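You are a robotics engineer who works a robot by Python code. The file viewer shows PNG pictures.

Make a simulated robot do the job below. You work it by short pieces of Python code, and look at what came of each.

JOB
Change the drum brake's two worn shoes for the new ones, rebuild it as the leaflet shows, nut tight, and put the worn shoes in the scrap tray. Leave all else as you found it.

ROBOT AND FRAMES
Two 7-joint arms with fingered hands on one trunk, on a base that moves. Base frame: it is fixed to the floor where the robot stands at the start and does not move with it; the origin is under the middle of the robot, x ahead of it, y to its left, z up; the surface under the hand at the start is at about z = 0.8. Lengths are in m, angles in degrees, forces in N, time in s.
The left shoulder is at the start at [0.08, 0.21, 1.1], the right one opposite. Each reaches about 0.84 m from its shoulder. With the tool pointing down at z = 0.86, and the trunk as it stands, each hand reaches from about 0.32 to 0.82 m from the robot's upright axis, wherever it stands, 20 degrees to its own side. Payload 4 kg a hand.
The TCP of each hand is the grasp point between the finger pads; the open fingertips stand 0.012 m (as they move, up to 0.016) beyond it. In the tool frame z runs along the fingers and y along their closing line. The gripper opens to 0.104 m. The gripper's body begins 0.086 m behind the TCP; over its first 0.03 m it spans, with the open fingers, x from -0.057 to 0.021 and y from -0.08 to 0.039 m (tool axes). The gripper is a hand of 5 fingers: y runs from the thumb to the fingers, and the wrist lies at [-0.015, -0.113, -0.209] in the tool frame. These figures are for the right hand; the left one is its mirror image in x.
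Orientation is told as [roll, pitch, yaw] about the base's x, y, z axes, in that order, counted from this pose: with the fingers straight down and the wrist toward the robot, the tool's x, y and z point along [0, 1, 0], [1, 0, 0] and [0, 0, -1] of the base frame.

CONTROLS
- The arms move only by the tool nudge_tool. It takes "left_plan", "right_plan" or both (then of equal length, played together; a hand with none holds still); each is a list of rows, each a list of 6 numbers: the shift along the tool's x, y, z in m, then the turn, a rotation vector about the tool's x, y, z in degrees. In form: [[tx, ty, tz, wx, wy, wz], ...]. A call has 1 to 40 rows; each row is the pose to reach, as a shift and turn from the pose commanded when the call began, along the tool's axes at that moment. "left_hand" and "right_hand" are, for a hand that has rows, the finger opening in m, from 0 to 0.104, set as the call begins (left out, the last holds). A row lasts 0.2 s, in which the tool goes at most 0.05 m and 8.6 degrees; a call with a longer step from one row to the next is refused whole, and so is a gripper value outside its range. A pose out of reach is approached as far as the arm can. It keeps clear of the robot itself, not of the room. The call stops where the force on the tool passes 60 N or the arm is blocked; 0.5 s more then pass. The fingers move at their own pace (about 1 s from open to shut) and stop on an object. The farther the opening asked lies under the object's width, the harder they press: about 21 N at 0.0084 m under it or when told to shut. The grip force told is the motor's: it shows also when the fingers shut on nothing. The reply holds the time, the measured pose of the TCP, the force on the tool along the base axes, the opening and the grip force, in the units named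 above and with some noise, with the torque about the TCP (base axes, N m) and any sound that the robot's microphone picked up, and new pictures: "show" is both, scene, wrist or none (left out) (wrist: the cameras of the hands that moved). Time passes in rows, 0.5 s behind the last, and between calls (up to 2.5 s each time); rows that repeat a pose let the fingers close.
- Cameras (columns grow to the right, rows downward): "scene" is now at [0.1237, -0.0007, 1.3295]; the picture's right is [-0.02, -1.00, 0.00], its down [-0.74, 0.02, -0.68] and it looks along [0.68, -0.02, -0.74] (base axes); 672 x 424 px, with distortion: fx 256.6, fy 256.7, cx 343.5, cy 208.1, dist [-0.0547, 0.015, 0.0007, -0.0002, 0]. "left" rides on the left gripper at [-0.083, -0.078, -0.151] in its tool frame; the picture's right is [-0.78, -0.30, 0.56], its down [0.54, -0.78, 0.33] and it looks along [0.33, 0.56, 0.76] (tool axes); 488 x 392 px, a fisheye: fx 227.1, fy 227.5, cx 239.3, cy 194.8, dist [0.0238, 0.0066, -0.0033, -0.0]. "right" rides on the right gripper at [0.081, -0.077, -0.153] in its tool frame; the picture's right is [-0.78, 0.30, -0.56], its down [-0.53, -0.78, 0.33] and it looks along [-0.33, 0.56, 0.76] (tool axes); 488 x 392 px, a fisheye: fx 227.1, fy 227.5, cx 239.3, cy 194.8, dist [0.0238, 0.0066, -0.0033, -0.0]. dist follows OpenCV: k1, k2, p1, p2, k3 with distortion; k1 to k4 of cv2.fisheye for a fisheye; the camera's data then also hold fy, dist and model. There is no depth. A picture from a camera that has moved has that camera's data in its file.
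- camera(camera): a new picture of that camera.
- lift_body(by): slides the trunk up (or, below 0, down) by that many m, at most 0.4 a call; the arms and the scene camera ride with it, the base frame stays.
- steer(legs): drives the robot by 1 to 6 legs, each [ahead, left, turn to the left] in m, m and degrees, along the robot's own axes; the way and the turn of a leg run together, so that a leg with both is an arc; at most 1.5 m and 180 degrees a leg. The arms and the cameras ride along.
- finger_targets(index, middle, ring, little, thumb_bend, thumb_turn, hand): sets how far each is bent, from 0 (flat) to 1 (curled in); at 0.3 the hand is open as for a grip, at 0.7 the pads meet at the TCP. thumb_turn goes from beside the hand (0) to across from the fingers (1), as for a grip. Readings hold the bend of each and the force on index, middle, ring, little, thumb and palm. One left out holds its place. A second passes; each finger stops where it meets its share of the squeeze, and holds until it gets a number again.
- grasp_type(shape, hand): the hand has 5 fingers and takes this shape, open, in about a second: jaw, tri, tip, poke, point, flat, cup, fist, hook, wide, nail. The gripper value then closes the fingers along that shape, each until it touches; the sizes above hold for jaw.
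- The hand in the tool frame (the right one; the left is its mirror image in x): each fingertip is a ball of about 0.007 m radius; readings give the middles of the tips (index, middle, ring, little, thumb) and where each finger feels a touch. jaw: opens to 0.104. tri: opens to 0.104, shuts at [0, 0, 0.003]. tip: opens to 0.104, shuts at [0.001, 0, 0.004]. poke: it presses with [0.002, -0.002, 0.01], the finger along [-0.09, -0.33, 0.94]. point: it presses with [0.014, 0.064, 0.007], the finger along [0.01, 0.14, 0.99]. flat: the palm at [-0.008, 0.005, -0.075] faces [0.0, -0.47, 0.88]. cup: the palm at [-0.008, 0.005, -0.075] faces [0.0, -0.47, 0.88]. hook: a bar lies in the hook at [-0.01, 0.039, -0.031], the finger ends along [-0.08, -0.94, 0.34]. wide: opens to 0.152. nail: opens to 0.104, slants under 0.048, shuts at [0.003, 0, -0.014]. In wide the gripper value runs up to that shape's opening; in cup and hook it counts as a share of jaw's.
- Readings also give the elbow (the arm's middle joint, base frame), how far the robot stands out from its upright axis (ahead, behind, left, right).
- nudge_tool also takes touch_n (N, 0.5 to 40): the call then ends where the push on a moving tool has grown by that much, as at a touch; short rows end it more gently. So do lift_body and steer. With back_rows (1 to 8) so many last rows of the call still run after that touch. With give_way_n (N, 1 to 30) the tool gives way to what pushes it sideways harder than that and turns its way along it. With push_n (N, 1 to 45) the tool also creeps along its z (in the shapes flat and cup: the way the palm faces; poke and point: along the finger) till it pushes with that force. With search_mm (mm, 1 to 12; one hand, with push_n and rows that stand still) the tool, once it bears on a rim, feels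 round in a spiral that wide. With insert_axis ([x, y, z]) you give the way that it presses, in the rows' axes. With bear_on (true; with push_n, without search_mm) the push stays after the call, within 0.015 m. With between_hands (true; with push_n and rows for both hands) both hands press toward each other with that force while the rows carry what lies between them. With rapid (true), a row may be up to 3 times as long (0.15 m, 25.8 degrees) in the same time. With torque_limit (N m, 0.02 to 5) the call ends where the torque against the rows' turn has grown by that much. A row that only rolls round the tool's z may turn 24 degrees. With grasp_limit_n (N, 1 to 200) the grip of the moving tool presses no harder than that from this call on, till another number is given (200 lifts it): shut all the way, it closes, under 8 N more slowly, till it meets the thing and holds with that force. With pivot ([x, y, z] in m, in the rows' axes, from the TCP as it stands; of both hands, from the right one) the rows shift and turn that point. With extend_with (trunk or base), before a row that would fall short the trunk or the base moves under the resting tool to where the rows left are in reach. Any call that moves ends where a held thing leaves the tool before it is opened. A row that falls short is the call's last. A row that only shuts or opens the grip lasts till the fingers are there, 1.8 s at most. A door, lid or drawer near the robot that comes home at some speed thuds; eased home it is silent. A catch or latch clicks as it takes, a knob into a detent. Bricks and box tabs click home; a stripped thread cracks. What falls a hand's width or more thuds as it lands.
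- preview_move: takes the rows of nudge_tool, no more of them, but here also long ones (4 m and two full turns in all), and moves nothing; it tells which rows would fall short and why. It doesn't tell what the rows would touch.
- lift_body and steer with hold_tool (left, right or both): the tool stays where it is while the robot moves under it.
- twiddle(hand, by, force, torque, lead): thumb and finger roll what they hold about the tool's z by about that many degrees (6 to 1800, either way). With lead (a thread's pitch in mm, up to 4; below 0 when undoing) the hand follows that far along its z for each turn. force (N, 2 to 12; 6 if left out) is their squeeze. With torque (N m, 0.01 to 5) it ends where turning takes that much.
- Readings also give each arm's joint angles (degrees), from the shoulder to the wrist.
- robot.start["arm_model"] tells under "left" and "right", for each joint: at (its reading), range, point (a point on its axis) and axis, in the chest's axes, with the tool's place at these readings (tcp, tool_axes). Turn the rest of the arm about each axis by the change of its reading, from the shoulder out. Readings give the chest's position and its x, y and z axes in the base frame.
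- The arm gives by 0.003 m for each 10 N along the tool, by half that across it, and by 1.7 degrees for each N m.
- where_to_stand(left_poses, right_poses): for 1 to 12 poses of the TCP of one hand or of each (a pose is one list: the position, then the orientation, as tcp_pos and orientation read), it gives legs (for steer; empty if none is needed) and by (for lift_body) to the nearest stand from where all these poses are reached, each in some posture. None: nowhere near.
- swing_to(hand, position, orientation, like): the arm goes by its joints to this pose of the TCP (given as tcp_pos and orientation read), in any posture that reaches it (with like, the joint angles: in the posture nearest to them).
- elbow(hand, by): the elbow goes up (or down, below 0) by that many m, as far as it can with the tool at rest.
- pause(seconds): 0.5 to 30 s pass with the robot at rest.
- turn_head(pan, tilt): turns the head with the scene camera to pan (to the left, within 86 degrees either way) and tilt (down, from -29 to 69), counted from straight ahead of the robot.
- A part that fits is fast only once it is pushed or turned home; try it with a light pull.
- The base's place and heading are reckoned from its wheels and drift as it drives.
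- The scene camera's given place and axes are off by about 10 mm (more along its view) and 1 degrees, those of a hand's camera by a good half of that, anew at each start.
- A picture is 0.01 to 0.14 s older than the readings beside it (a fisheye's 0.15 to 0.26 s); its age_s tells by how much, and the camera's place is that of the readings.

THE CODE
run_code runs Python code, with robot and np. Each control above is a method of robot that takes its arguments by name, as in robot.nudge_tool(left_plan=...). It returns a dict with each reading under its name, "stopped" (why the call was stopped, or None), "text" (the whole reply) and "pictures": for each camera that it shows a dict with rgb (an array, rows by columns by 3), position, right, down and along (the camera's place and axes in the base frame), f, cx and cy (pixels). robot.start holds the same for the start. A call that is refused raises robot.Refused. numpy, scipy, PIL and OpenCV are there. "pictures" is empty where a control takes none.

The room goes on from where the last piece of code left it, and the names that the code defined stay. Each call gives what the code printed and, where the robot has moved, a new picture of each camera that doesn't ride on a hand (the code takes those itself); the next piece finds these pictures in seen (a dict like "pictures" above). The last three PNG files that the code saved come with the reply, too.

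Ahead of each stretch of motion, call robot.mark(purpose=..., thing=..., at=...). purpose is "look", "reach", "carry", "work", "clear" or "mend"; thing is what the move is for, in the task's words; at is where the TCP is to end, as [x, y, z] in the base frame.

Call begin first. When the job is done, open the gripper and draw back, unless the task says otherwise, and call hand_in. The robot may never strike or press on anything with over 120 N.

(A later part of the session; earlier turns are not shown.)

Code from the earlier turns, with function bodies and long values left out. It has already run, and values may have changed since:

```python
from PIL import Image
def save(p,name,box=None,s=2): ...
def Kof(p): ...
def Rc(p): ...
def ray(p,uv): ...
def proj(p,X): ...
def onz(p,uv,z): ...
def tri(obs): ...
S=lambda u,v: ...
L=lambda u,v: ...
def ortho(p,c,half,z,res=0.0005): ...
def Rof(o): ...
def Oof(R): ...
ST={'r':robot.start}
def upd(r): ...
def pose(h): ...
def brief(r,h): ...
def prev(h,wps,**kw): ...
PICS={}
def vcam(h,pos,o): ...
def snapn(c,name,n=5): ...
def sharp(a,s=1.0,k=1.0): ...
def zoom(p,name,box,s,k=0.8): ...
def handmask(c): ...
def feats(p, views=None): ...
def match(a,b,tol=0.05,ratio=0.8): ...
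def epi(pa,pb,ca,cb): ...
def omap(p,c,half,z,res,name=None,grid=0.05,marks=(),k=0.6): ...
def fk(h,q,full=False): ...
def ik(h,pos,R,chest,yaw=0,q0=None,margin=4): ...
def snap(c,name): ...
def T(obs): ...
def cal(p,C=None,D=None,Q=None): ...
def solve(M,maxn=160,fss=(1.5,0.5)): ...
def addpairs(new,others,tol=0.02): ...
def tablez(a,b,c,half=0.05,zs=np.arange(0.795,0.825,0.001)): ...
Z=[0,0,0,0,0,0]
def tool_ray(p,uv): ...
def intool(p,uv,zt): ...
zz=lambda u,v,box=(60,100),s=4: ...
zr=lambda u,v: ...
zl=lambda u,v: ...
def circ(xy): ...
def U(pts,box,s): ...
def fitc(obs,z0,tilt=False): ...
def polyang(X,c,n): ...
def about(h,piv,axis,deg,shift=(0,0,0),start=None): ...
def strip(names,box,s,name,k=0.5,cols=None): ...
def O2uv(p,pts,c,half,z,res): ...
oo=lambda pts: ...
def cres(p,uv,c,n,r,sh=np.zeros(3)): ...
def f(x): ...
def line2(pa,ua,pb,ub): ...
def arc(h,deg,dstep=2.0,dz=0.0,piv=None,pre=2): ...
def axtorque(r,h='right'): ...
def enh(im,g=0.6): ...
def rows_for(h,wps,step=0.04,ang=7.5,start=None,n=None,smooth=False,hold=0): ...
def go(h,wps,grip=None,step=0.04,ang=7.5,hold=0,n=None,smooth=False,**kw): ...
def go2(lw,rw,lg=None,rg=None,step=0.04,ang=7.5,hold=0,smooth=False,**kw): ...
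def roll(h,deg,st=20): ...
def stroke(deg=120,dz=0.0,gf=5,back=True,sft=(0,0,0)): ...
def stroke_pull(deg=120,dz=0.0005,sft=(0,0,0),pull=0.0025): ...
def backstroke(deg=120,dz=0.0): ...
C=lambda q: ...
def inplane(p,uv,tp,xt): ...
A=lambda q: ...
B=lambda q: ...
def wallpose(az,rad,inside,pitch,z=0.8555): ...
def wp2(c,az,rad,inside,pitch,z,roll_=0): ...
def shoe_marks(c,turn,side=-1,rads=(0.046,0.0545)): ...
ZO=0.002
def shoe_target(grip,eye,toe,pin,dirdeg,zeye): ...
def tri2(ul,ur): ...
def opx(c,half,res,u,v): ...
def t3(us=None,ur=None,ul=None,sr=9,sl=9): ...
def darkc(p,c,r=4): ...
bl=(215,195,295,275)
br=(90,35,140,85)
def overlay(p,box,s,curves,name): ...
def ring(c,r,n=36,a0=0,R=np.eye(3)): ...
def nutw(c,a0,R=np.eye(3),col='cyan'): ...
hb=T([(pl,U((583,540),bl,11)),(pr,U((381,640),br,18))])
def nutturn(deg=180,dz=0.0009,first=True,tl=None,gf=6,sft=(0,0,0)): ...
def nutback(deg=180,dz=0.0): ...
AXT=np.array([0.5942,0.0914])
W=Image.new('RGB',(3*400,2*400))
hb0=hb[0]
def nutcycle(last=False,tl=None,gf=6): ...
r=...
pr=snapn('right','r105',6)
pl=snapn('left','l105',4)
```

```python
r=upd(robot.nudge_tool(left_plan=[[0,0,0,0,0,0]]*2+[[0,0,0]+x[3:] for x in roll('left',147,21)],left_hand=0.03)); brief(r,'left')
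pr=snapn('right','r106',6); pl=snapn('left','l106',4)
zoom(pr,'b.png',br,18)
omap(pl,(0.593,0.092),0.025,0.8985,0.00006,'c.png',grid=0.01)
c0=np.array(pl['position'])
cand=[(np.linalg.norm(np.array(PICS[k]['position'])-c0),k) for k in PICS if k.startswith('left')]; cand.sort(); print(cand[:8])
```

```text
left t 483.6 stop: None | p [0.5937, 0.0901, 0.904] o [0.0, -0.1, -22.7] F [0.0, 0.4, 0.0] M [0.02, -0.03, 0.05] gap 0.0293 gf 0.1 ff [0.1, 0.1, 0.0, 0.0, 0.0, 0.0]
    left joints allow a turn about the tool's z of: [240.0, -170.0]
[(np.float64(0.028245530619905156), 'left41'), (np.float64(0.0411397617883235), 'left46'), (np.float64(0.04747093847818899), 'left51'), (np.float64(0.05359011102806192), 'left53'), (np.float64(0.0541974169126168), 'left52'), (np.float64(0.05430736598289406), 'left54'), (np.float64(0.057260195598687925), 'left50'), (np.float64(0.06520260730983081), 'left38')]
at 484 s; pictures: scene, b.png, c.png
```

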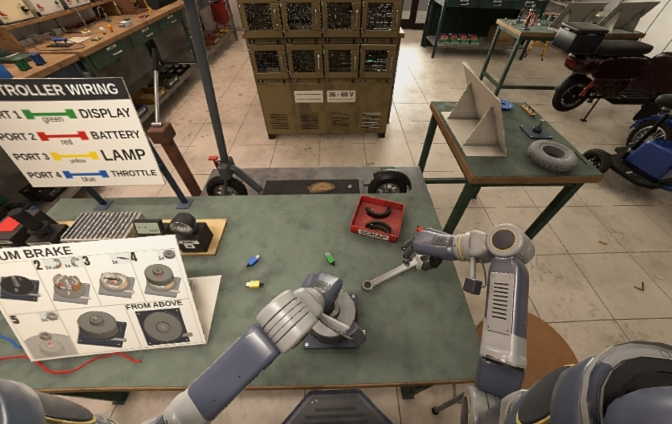

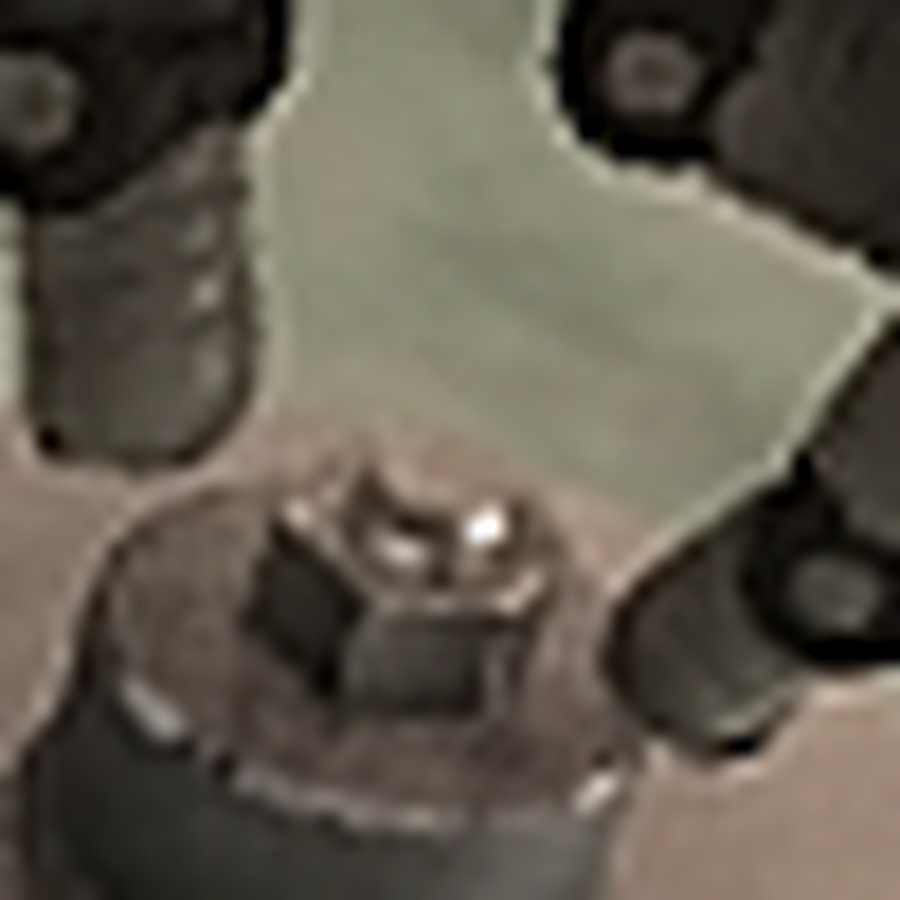

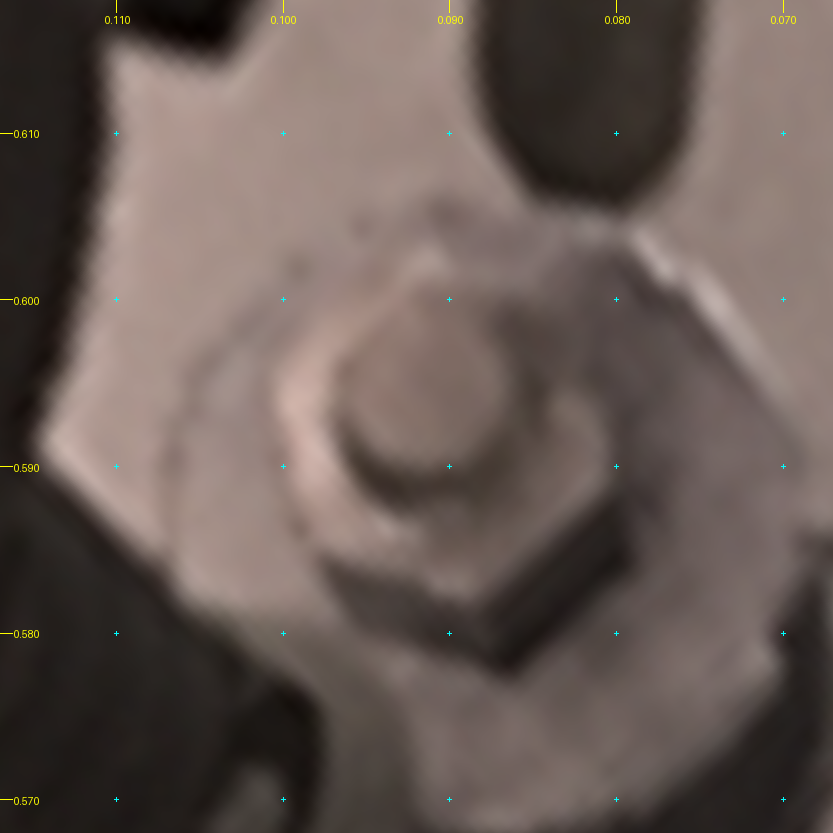

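```python
p_,R_=pose('left'); sft=[float(v) for v in R_.T@np.array([0.0005,0.0008,-0.0018])]
rows=[sft+[0,0,0]]*4+[sft+x[3:] for x in roll('left',-32,8)]+[sft+[0,0,32]]*2
r=upd(robot.nudge_tool(left_plan=rows,left_hand=0.008,grasp_limit_n=7)); brief(r,'left'); print(r['left_fingertips'],r['left_touch'])
pr=snapn('right','r107',6); pl=snapn('left','l107',4)
zoom(pr,'b.png',br,18)
omap(pl,(0.593,0.092),0.025,0.8985,0.00006,'c.png',grid=0.01)
```

```text
left t 486.0 stop: None | p [0.5991, 0.0943, 0.9028] o [0.3, 0.0, -54.7] F [8.1, 2.8, 1.6] M [0.02, -0.04, 0.08] gap 0.0131 gf 6.9 ff [10.2, 0.1, 0.0, 0.0, 4.6, 0.1]
    left joints allow a turn about the tool's z of: [210.0, -210.0]
[[0.0004, 0.0154, 0.0056], [0.0081, -0.0032, -0.0575], [0.0245, -0.0058, -0.0642], [0.036, -0.0062, -0.0703], [0.0007, -0.0134, 0.0025]] [[-0.0034, 0.0108, 0.0047], None, None, None, [-0.0009, -0.0078, 0.0029]]
at 486 s; pictures: scene, b.png, c.png
```

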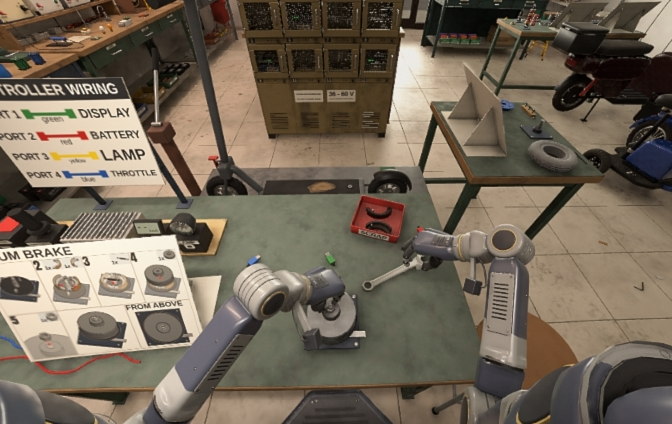

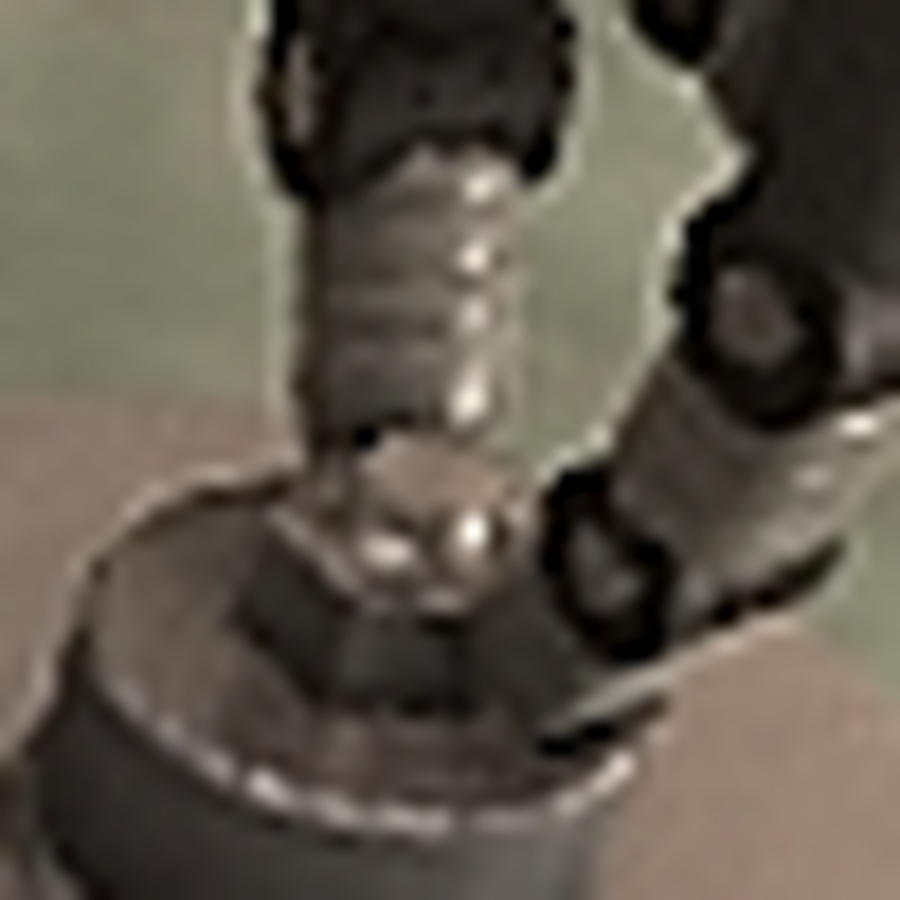

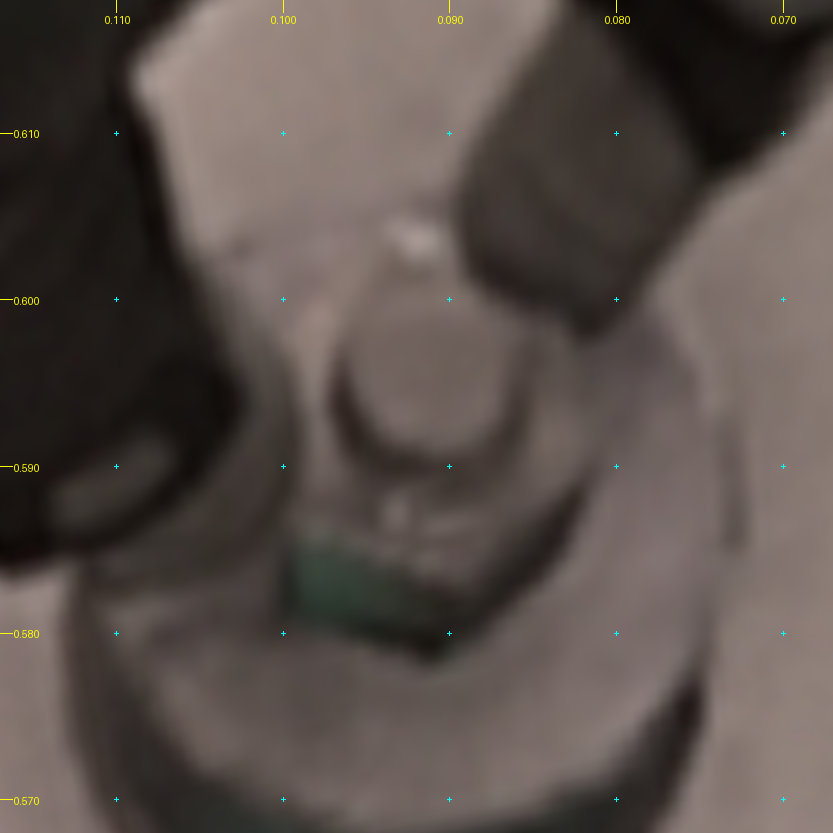

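```python
p_,R_=pose('left')
LW=(np.array([0.565,0.175,0.965]),Rof((0,-28,-60)))
robot.mark(purpose='clear',thing='nut',at=[float(x) for x in LW[0]])
r=upd(robot.nudge_tool(left_plan=[Z]*2,left_hand=0.03))
r=go('left',[(p_+[-0.003,-0.002,0.025],R_),LW],step=0.025,smooth=True)
pr=snapn('right','r108',6); ps=snapn('scene','s108',6); pl=snapn('left','l108',4)
omap(pr,(0.73,-0.105),0.13,0.809,0.00026,'a.png',grid=0.02)
omap(ps,(0.73,-0.105),0.13,0.809,0.00026,'b.png',grid=0.02)
save(pl,'c.png',None,2)
```

```text
left t 491.8 stop: None | p [0.5586, 0.1713, 0.9633] o [-0.4, -27.9, -59.7] F [0.1, -0.1, -0.5] M [0.03, 0.0, 0.03] gap 0.0292 gf 0.0 ff [0.0, 0.0, 0.0, 0.0, 0.0, 0.0]
    left joints allow a turn about the tool's z of: [0.0, 0.0]
at 492 s; pictures: scene, a.png, b.png, c.png
```

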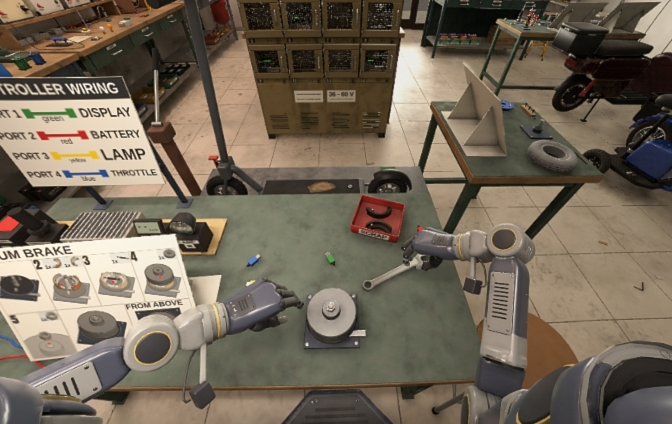

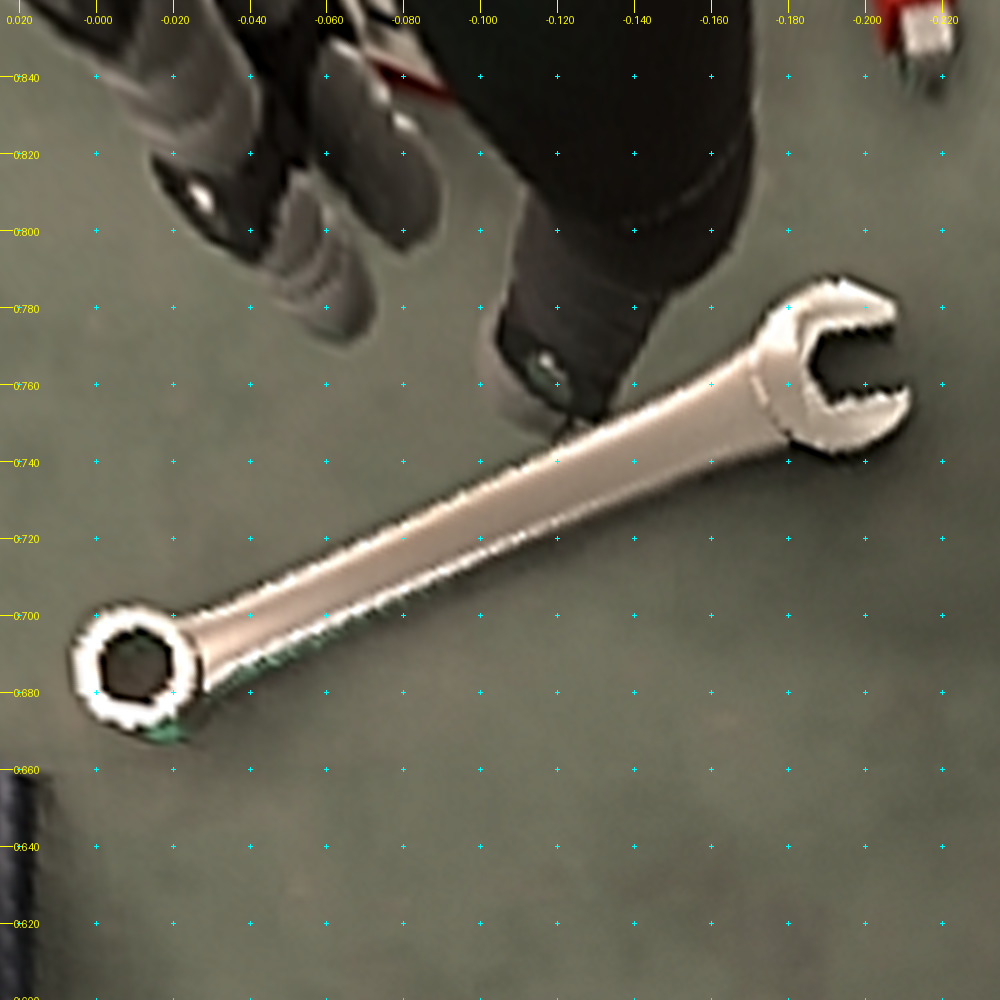

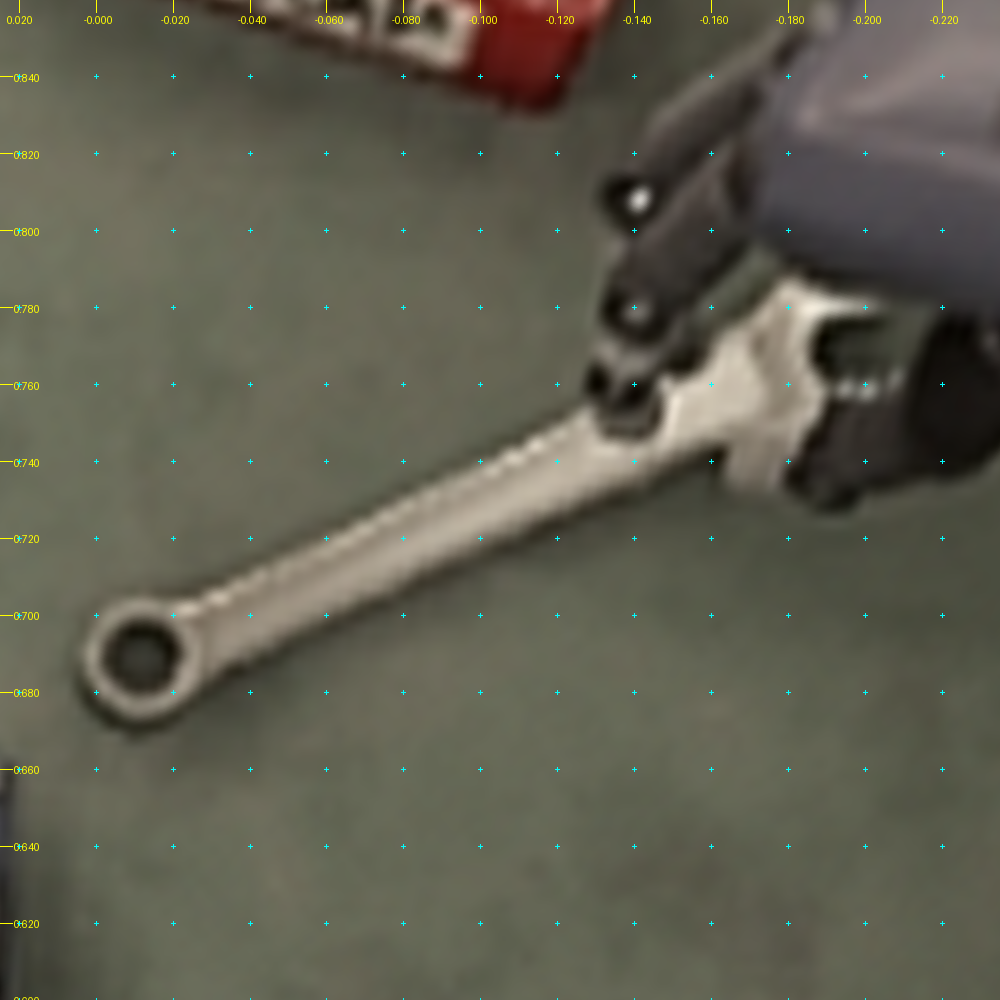

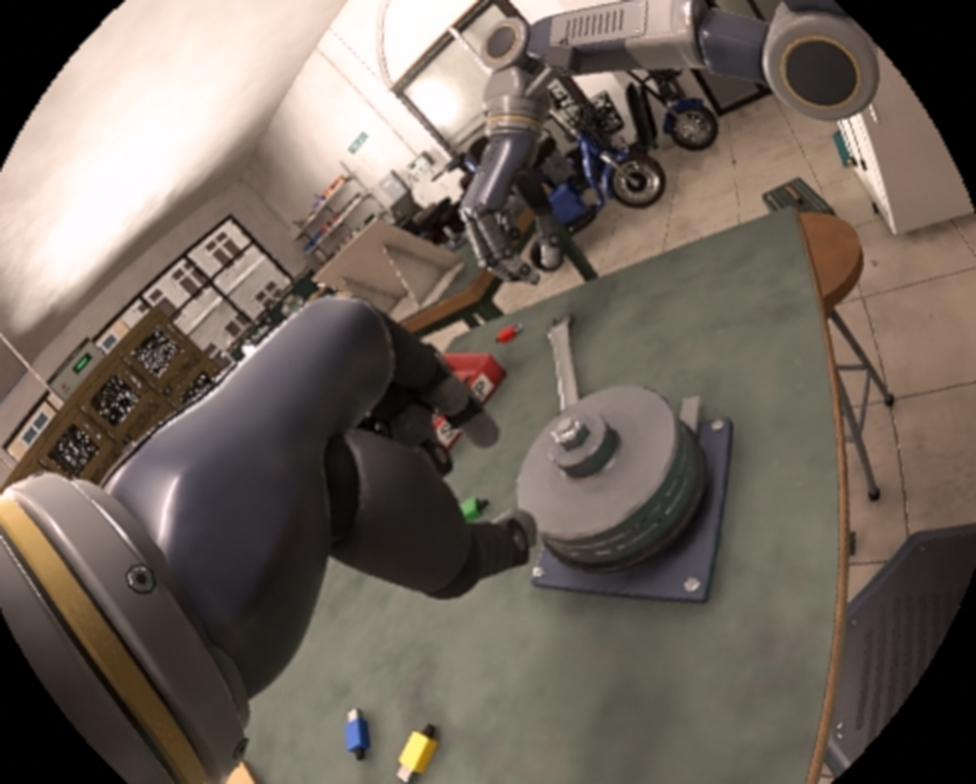

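```python
RG=np.array([0.688,-0.0108]); AZS=-67.4; LS=0.2166
dv=lambda a:np.array([np.cos(np.radians(a)),np.sin(np.radians(a))])
TP=RG+LS*dv(AZS); print(TP)
def flip_path(psi0,psi1,side,tp1,z0=0.8125,phis=None):
    # side=+1: ring lies at azimuth psi+90 from the tip at the start
    out=[]
    for ph in (phis if phis is not None else np.arange(0,181,10)):
        s=np.clip((ph-35)/100,0,1); s=s*s*(3-2*s); psi=psi0+(psi1-psi0)*s
        tp=TP+(tp1-TP)*np.clip((ph-70)/40,0,1)
        out.append((np.r_[tp+LS*np.cos(np.radians(ph))*dv(psi+side*90),z0+LS*np.sin(np.radians(ph))],Rof((0,0,psi))))
    return out
p_,R_=pose('right')
for psi0,psi1,side,mid in ((22.6,-90,1,40),(202.6,75,-1,130)):
    fp=flip_path(psi0,psi1,side,np.array([0.765,-0.17]))
    wps=[((0.69,-0.07,0.90),Rof((0,0,mid))),(fp[0][0]+[0,0,0.04],fp[0][1])]+fp[::2]
    print(psi0,fp[-1][0]); prev('right',wps,step=0.1,ang=25)
```

```text
[ 0.7712 -0.2108]
22.6 [ 0.5484 -0.17    0.8125]
every row is in reach
right fingertips at the last pose, as now bent (base frame): [[0.557, -0.183, 0.807], [0.539, -0.183, 0.808], [0.523, -0.162, 0.868], [0.512, -0.161, 0.874], [0.548, -0.154, 0.809]]
202.6 [ 0.5558 -0.1139  0.8125]
every row is in reach
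right fingertips at the last pose, as now bent (base frame): [[0.55, -0.097, 0.807], [0.568, -0.102, 0.808], [0.578, -0.126, 0.868], [0.588, -0.13, 0.874], [0.552, -0.128, 0.809]]
at 492 s; pictures: scene
```

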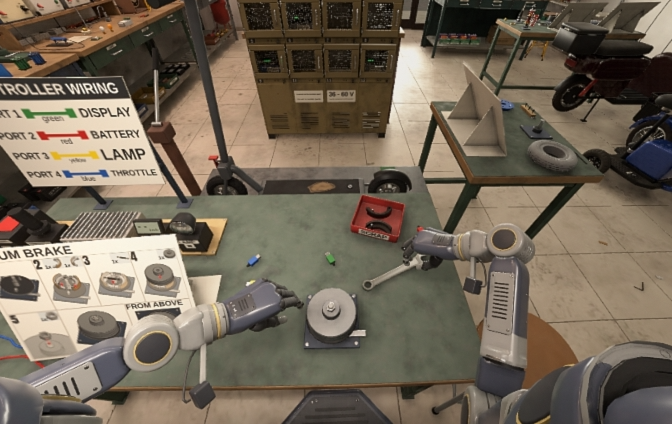

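```python
PSI0=202.6; RR=Rof((0,0,PSI0-360))
robot.mark(purpose='mend',thing='spanner (turn it face up again)',at=[0.688,-0.011,0.8125])
r=go('right',[((0.69,-0.07,0.90),Rof((0,0,130))),(np.r_[RG,0.86],RR)],step=0.03,ang=8,smooth=True)
r=upd(robot.grasp_type(shape='tip',hand='right'))
r=go('right',[(np.r_[RG,0.828],RR)],grip=0.044,step=0.007,hold=1)
print(r['right_fingertips'],r['right_joint angles'],r['right_elbow'])
pr=snapn('right','r109',4); save(pr,'a.png',None,2)
omap(pr,(0.688,-0.011),0.035,0.810,0.00008,'b.png',grid=0.01,marks=[tuple(RG)])
```

```text
right t 497.2 stop: None | p [0.6878, -0.0091, 0.8599] o [0.1, -0.2, -157.6] F [-0.3, -0.7, 0.2] M [-0.04, -0.02, 0.01] gap 0.0149 gf 0.0 ff [0.1, 0.0, 0.0, 0.1, 0.0, 0.0]
    right joints allow a turn about the tool's z of: [290.0, -20.0]
right t 499.8 stop: None | p [0.6873, -0.0105, 0.8279] o [-0.1, 0.1, -157.3] F [0.1, -0.4, 0.7] M [0.0, 0.03, 0.0] gap 0.039 gf 0.0 ff [0.0, 0.1, 0.0, 0.0, 0.0, 0.0]
    right joints allow a turn about the tool's z of: [290.0, -20.0]
[[0.0003, 0.0253, 0.0042], [-0.0094, -0.0042, -0.0477], [-0.0241, -0.0072, -0.056], [-0.0366, -0.0083, -0.0618], [-0.0006, -0.0271, 0.0029]] [7.1, 62.4, -92.1, 47.6, 83.5, -104.6, -159.0] [0.5935, -0.1646, 1.1334]
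at 500 s; pictures: scene, a.png, b.png
```

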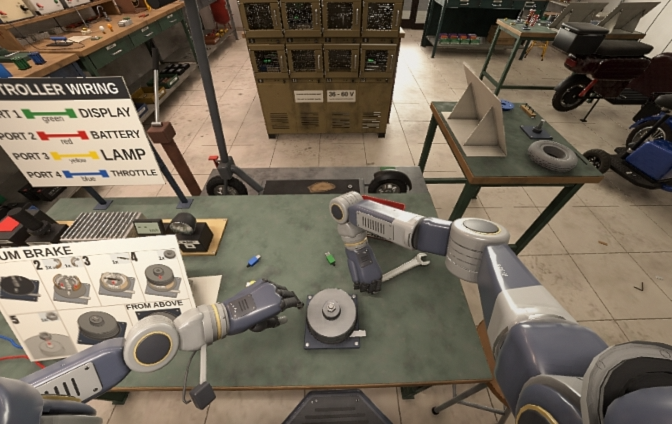

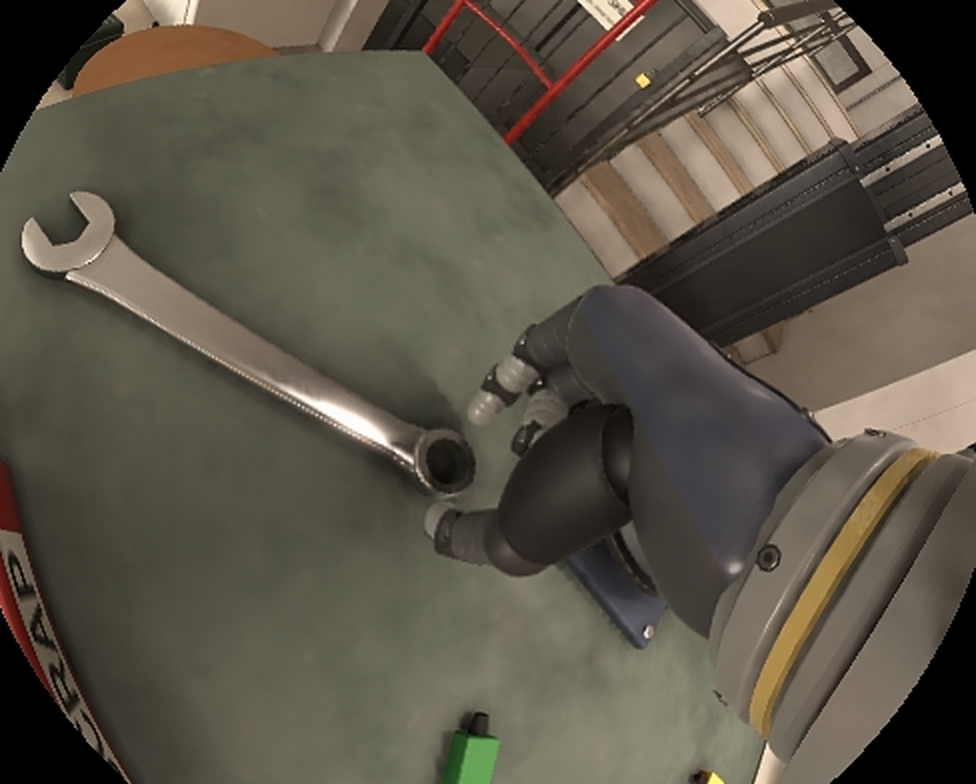

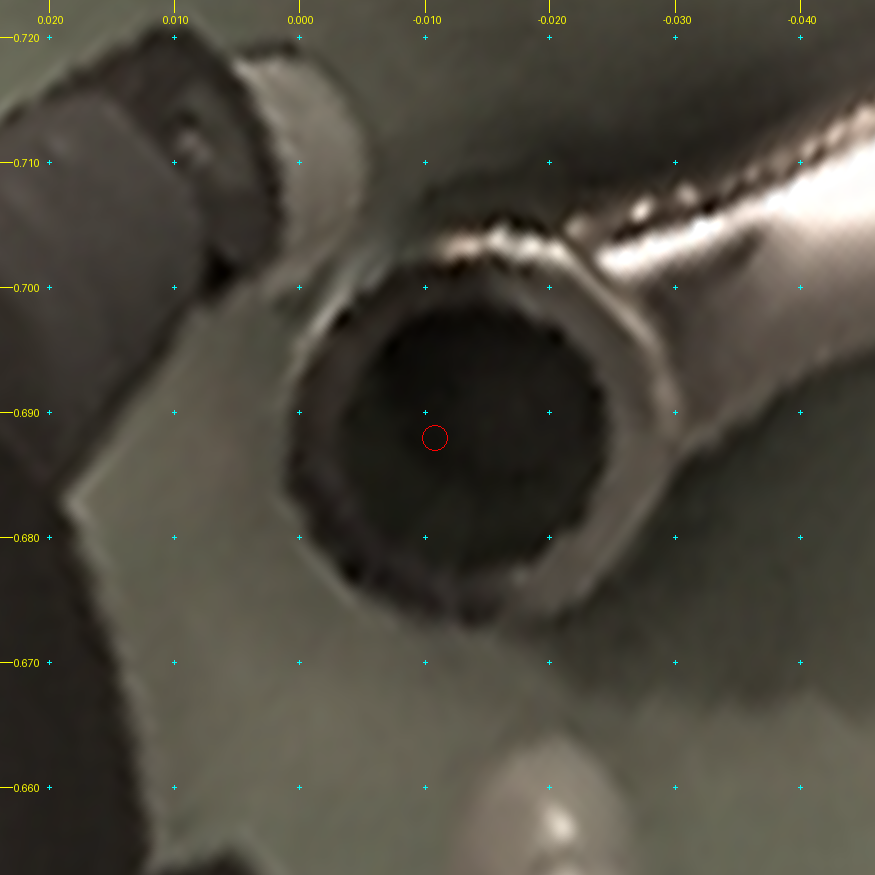

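```python
p_,R_=pose('right')
tips=[p_+R_@np.array(ST['r']['right_fingertips'][i]) for i in (0,4)]
overlay(pr,(200,180,270,280),9,[(ring(t-[0,0,ZO],0.0068),'cyan') for t in tips]+[(ring((0.688,-0.0138,0.810),0.0155),'red')],'a.png')
GR=(np.array([0.6886,-0.0143,0.8118]),RR)
r=go('right',[(GR[0]+[0,0,0.011],RR),GR],step=0.004,touch_n=2.5,hold=1)
pr=snapn('right','r110',3); omap(pr,(0.688,-0.011),0.035,0.810,0.00008,'b.png',grid=0.01,marks=[tuple(pose('right')[0][:2])])
```

```text
right t 501.2 stop: None | p [0.6895, -0.0152, 0.8124] o [-0.1, 0.1, -157.3] F [0.0, 0.0, -0.2] M [0.0, -0.03, 0.02] gap 0.0434 gf 0.0 ff [0.0, 0.0, 0.0, 0.1, 0.0, 0.0]
    right joints allow a turn about the tool's z of: [290.0, -20.0]
at 501 s; pictures: scene, a.png, b.png
```

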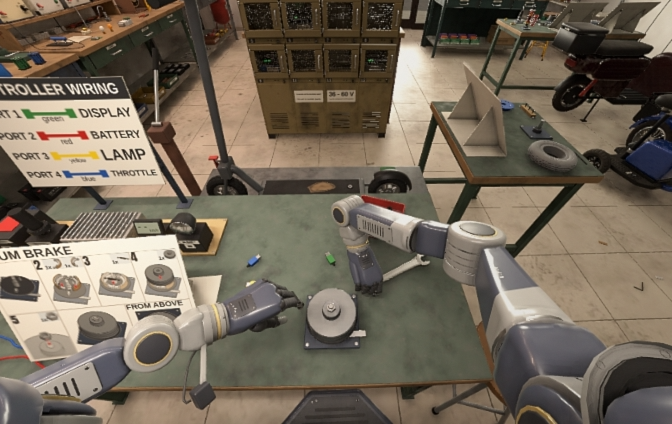

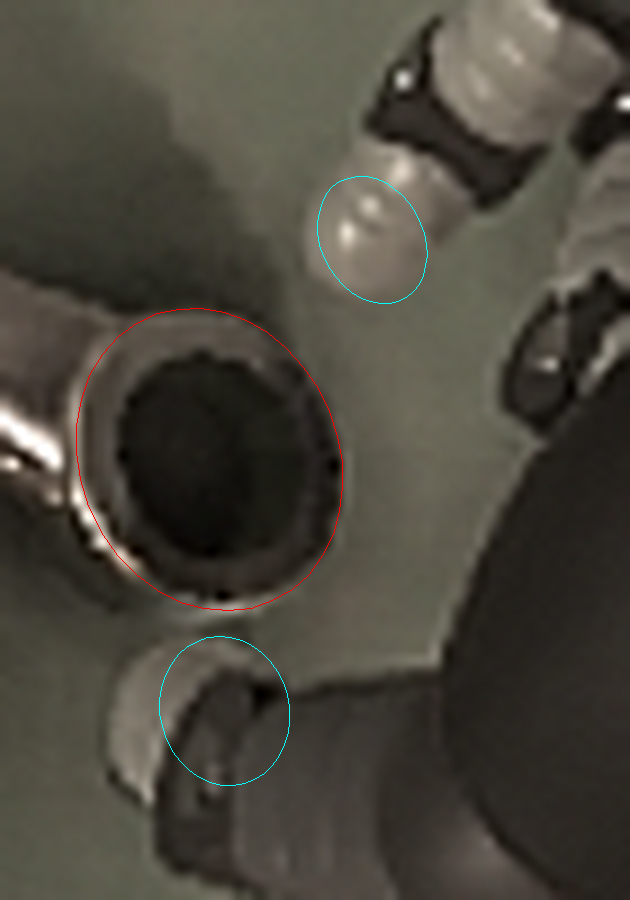

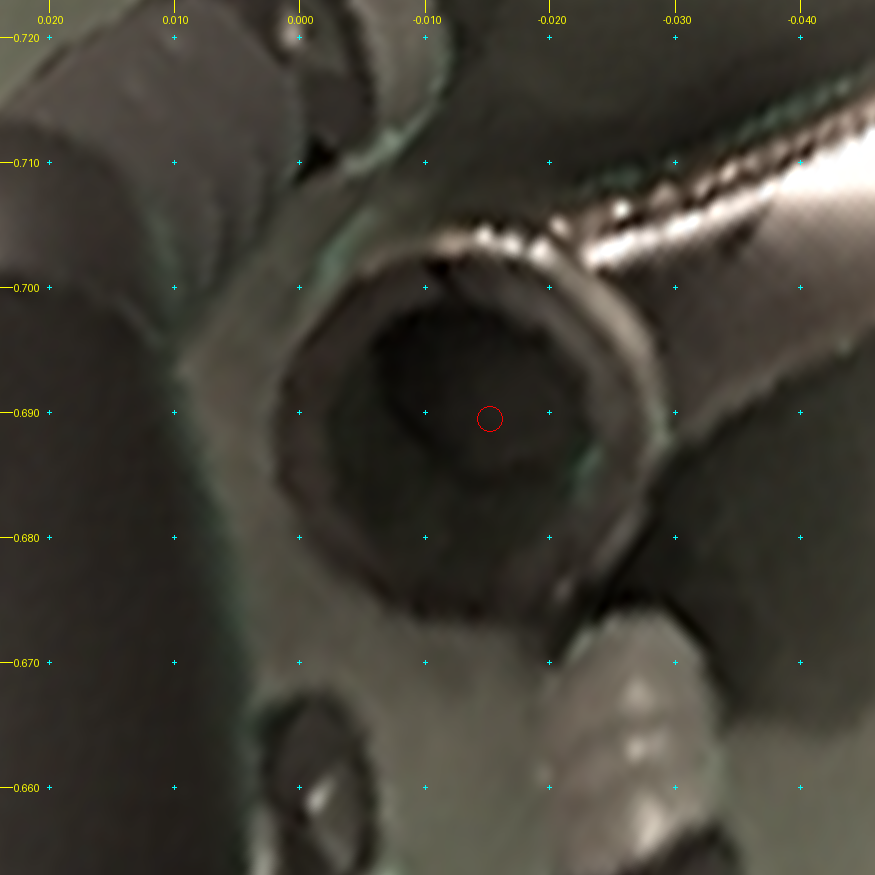

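```python
p_,R_=pose('right')
sft=[float(v) for v in R_.T@np.r_[-0.002*dv(AZS),-0.0004]]
r=upd(robot.nudge_tool(right_plan=[sft+[0,0,0]]*7,right_hand=0.015,grasp_limit_n=13)); brief(r,'right'); print(r['right_fingertips'],r['right_touch'])
pr=snapn('right','r111',3); omap(pr,(0.688,-0.011),0.035,0.810,0.00008,'a.png',grid=0.01,marks=[tuple(pose('right')[0][:2])])
```

```text
right t 503.1 stop: None | p [0.6874, -0.0128, 0.811] o [-0.1, 0.0, -157.3] F [-2.0, -0.3, 2.3] M [-0.05, 0.11, -0.01] gap 0.0259 gf 12.8 ff [13.9, 0.0, 0.0, 0.0, 10.6, 0.1]
    right joints allow a turn about the tool's z of: [290.0, -20.0]
[[0.001, 0.0194, 0.0042], [-0.0081, -0.0047, -0.0576], [-0.0241, -0.0074, -0.0642], [-0.036, -0.0062, -0.0704], [-0.0006, -0.0179, 0.0015]] [[0.0016, 0.0158, 0.0051], None, None, None, [0.0009, -0.0129, 0.0015]]
at 503 s; pictures: scene, a.png
```

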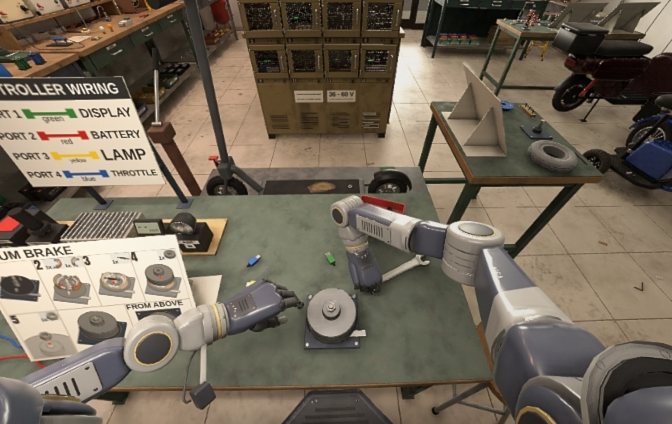

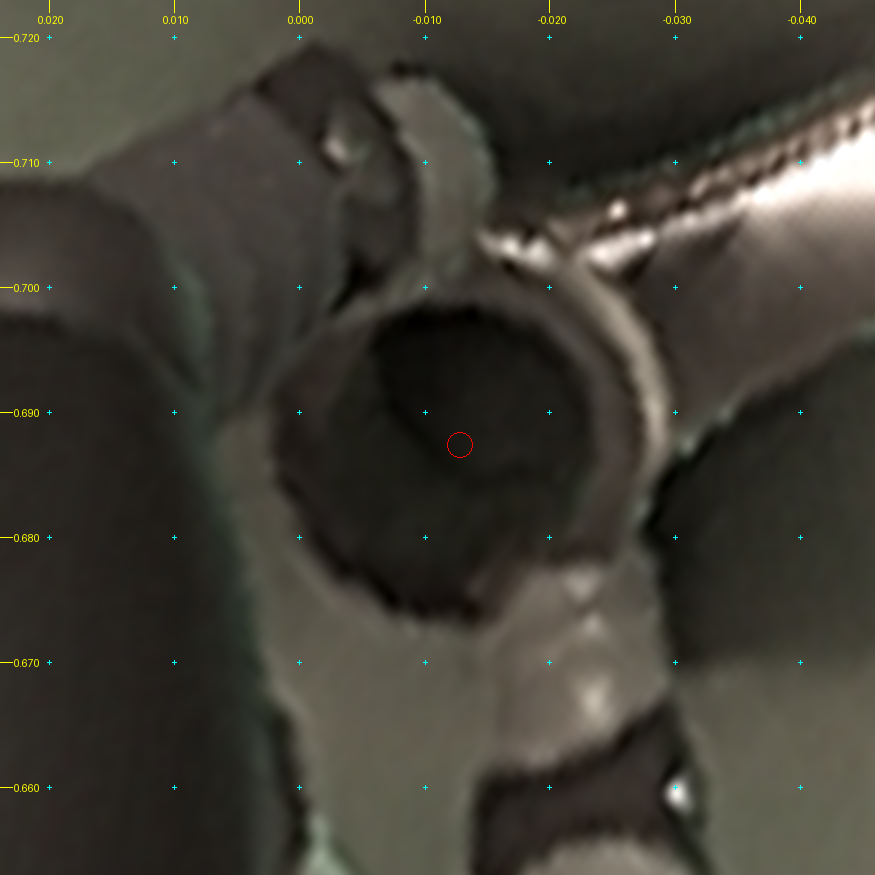

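```python
p_,R_=pose('right')
TP=p_[:2]+LS*dv(AZS)
fp=flip_path(202.6,75,-1,np.array([0.765,-0.17]),z0=0.812,phis=np.arange(5,36,5))
r=go('right',fp,step=0.014,smooth=True); print(r['right_fingertips'],r['right_touch'])
pr=snapn('right','r112',2); save(pr,'a.png',None,2)
pl=snapn('left','l112',3); zoom(pl,'b.png',(220,110,360,230),6)
```

```text
right t 506.3 stop: None | p [0.704, -0.0514, 0.9366] o [0.2, 0.0, -157.3] F [-0.1, -0.3, -1.2] M [0.0, -0.03, 0.02] gap 0.0258 gf 13.0 ff [10.9, 0.0, 0.0, 0.1, 10.9, 0.1]
    right joints allow a turn about the tool's z of: [310.0, -20.0]
[[0.001, 0.0194, 0.0042], [-0.0074, -0.0035, -0.0578], [-0.0244, -0.004, -0.0655], [-0.0374, -0.0053, -0.071], [0.0007, -0.0177, 0.0022]] [[-0.0001, 0.0147, 0.0026], None, None, None, [0.0007, -0.0131, 0.002]]
at 506 s; pictures: scene, a.png, b.png
```

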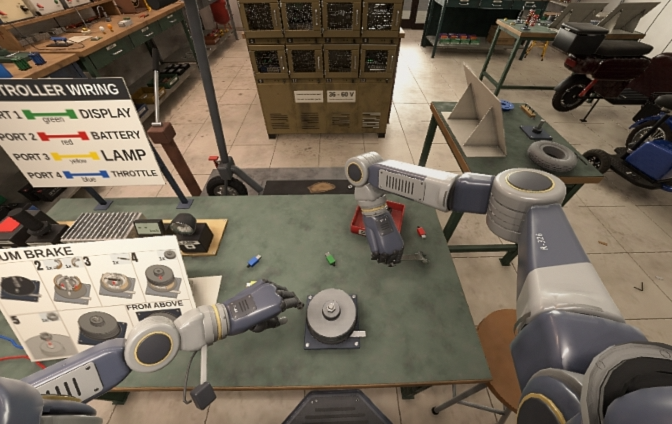

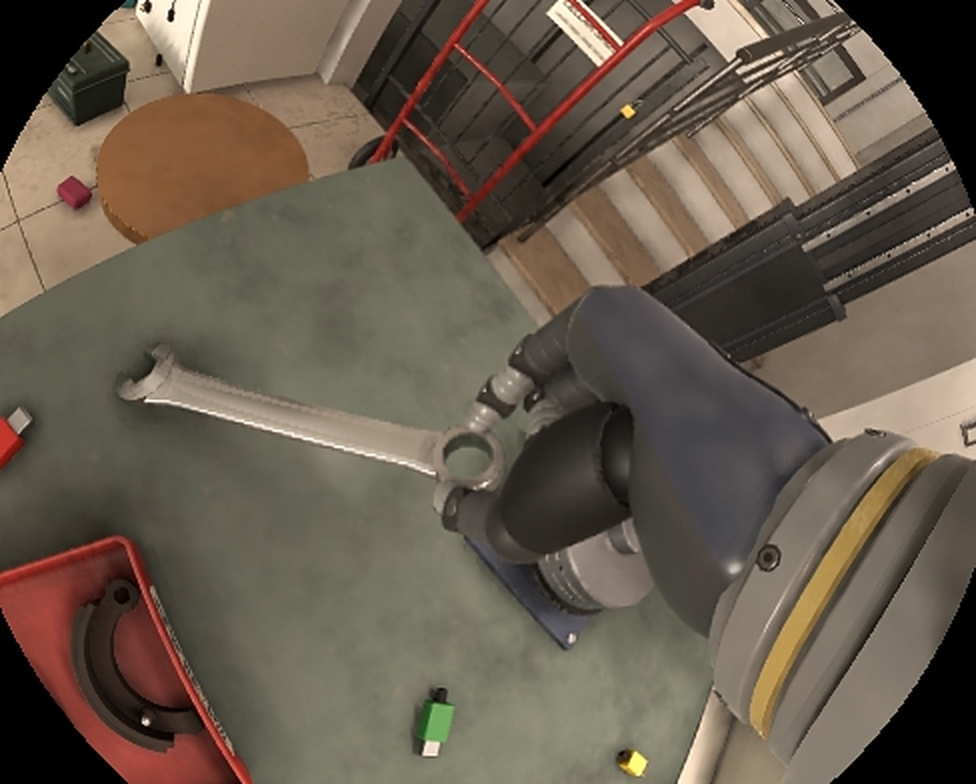

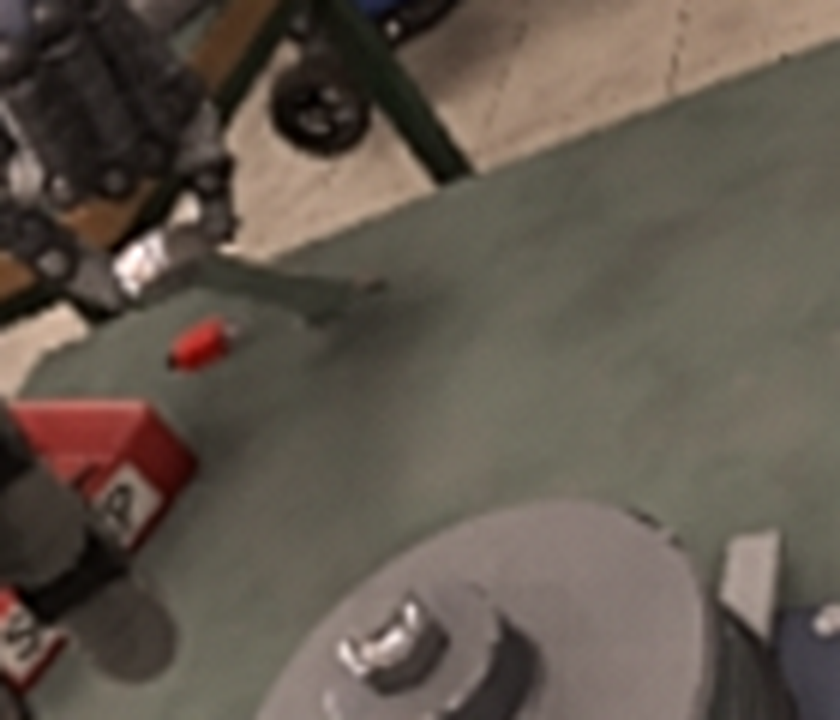

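```python
wps=[]
for ph,psi in ((45,202.6),(55,202.6),(65,200),(73,190),(80,172)):
    wps.append((np.r_[TP+LS*np.cos(np.radians(ph))*dv(psi-90),0.812+LS*np.sin(np.radians(ph))],Rof((0,0,psi))))
wps+=[((0.765,-0.19,1.036),Rof((0,0,130))),((0.765,-0.18,1.038),Rof((0,0,75)))]
r=go('right',wps,step=0.014,ang=6,smooth=True,hold=3); print(r['right_fingertips'],r['right_touch'])
pr=snapn('right','r113',2); save(pr,'a.png',None,2)
pl=snapn('left','l113',3); zoom(pl,'b.png',(200,50,360,200),6)
ps=snapn('scene','s113',3); zoom(ps,'c.png',(360,150,520,300),6)
```

```text
right t 514.6 stop: None | p [0.7634, -0.1785, 1.0374] o [-0.3, 0.0, 75.0] F [0.2, 1.3, -1.0] M [0.0, -0.02, -0.02] gap 0.0252 gf 12.8 ff [11.1, 0.0, 0.0, 0.0, 10.8, 0.1]
    right joints allow a turn about the tool's z of: [10.0, -110.0]
[[0.001, 0.0194, 0.0042], [-0.0074, -0.0035, -0.0578], [-0.0244, -0.004, -0.0655], [-0.0374, -0.0053, -0.071], [0.0001, -0.0186, 0.0016]] [[0.0021, 0.0141, 0.0032], None, None, None, [0.0006, -0.0138, 0.0032]]
at 515 s; pictures: scene, a.png, b.png, c.png
```

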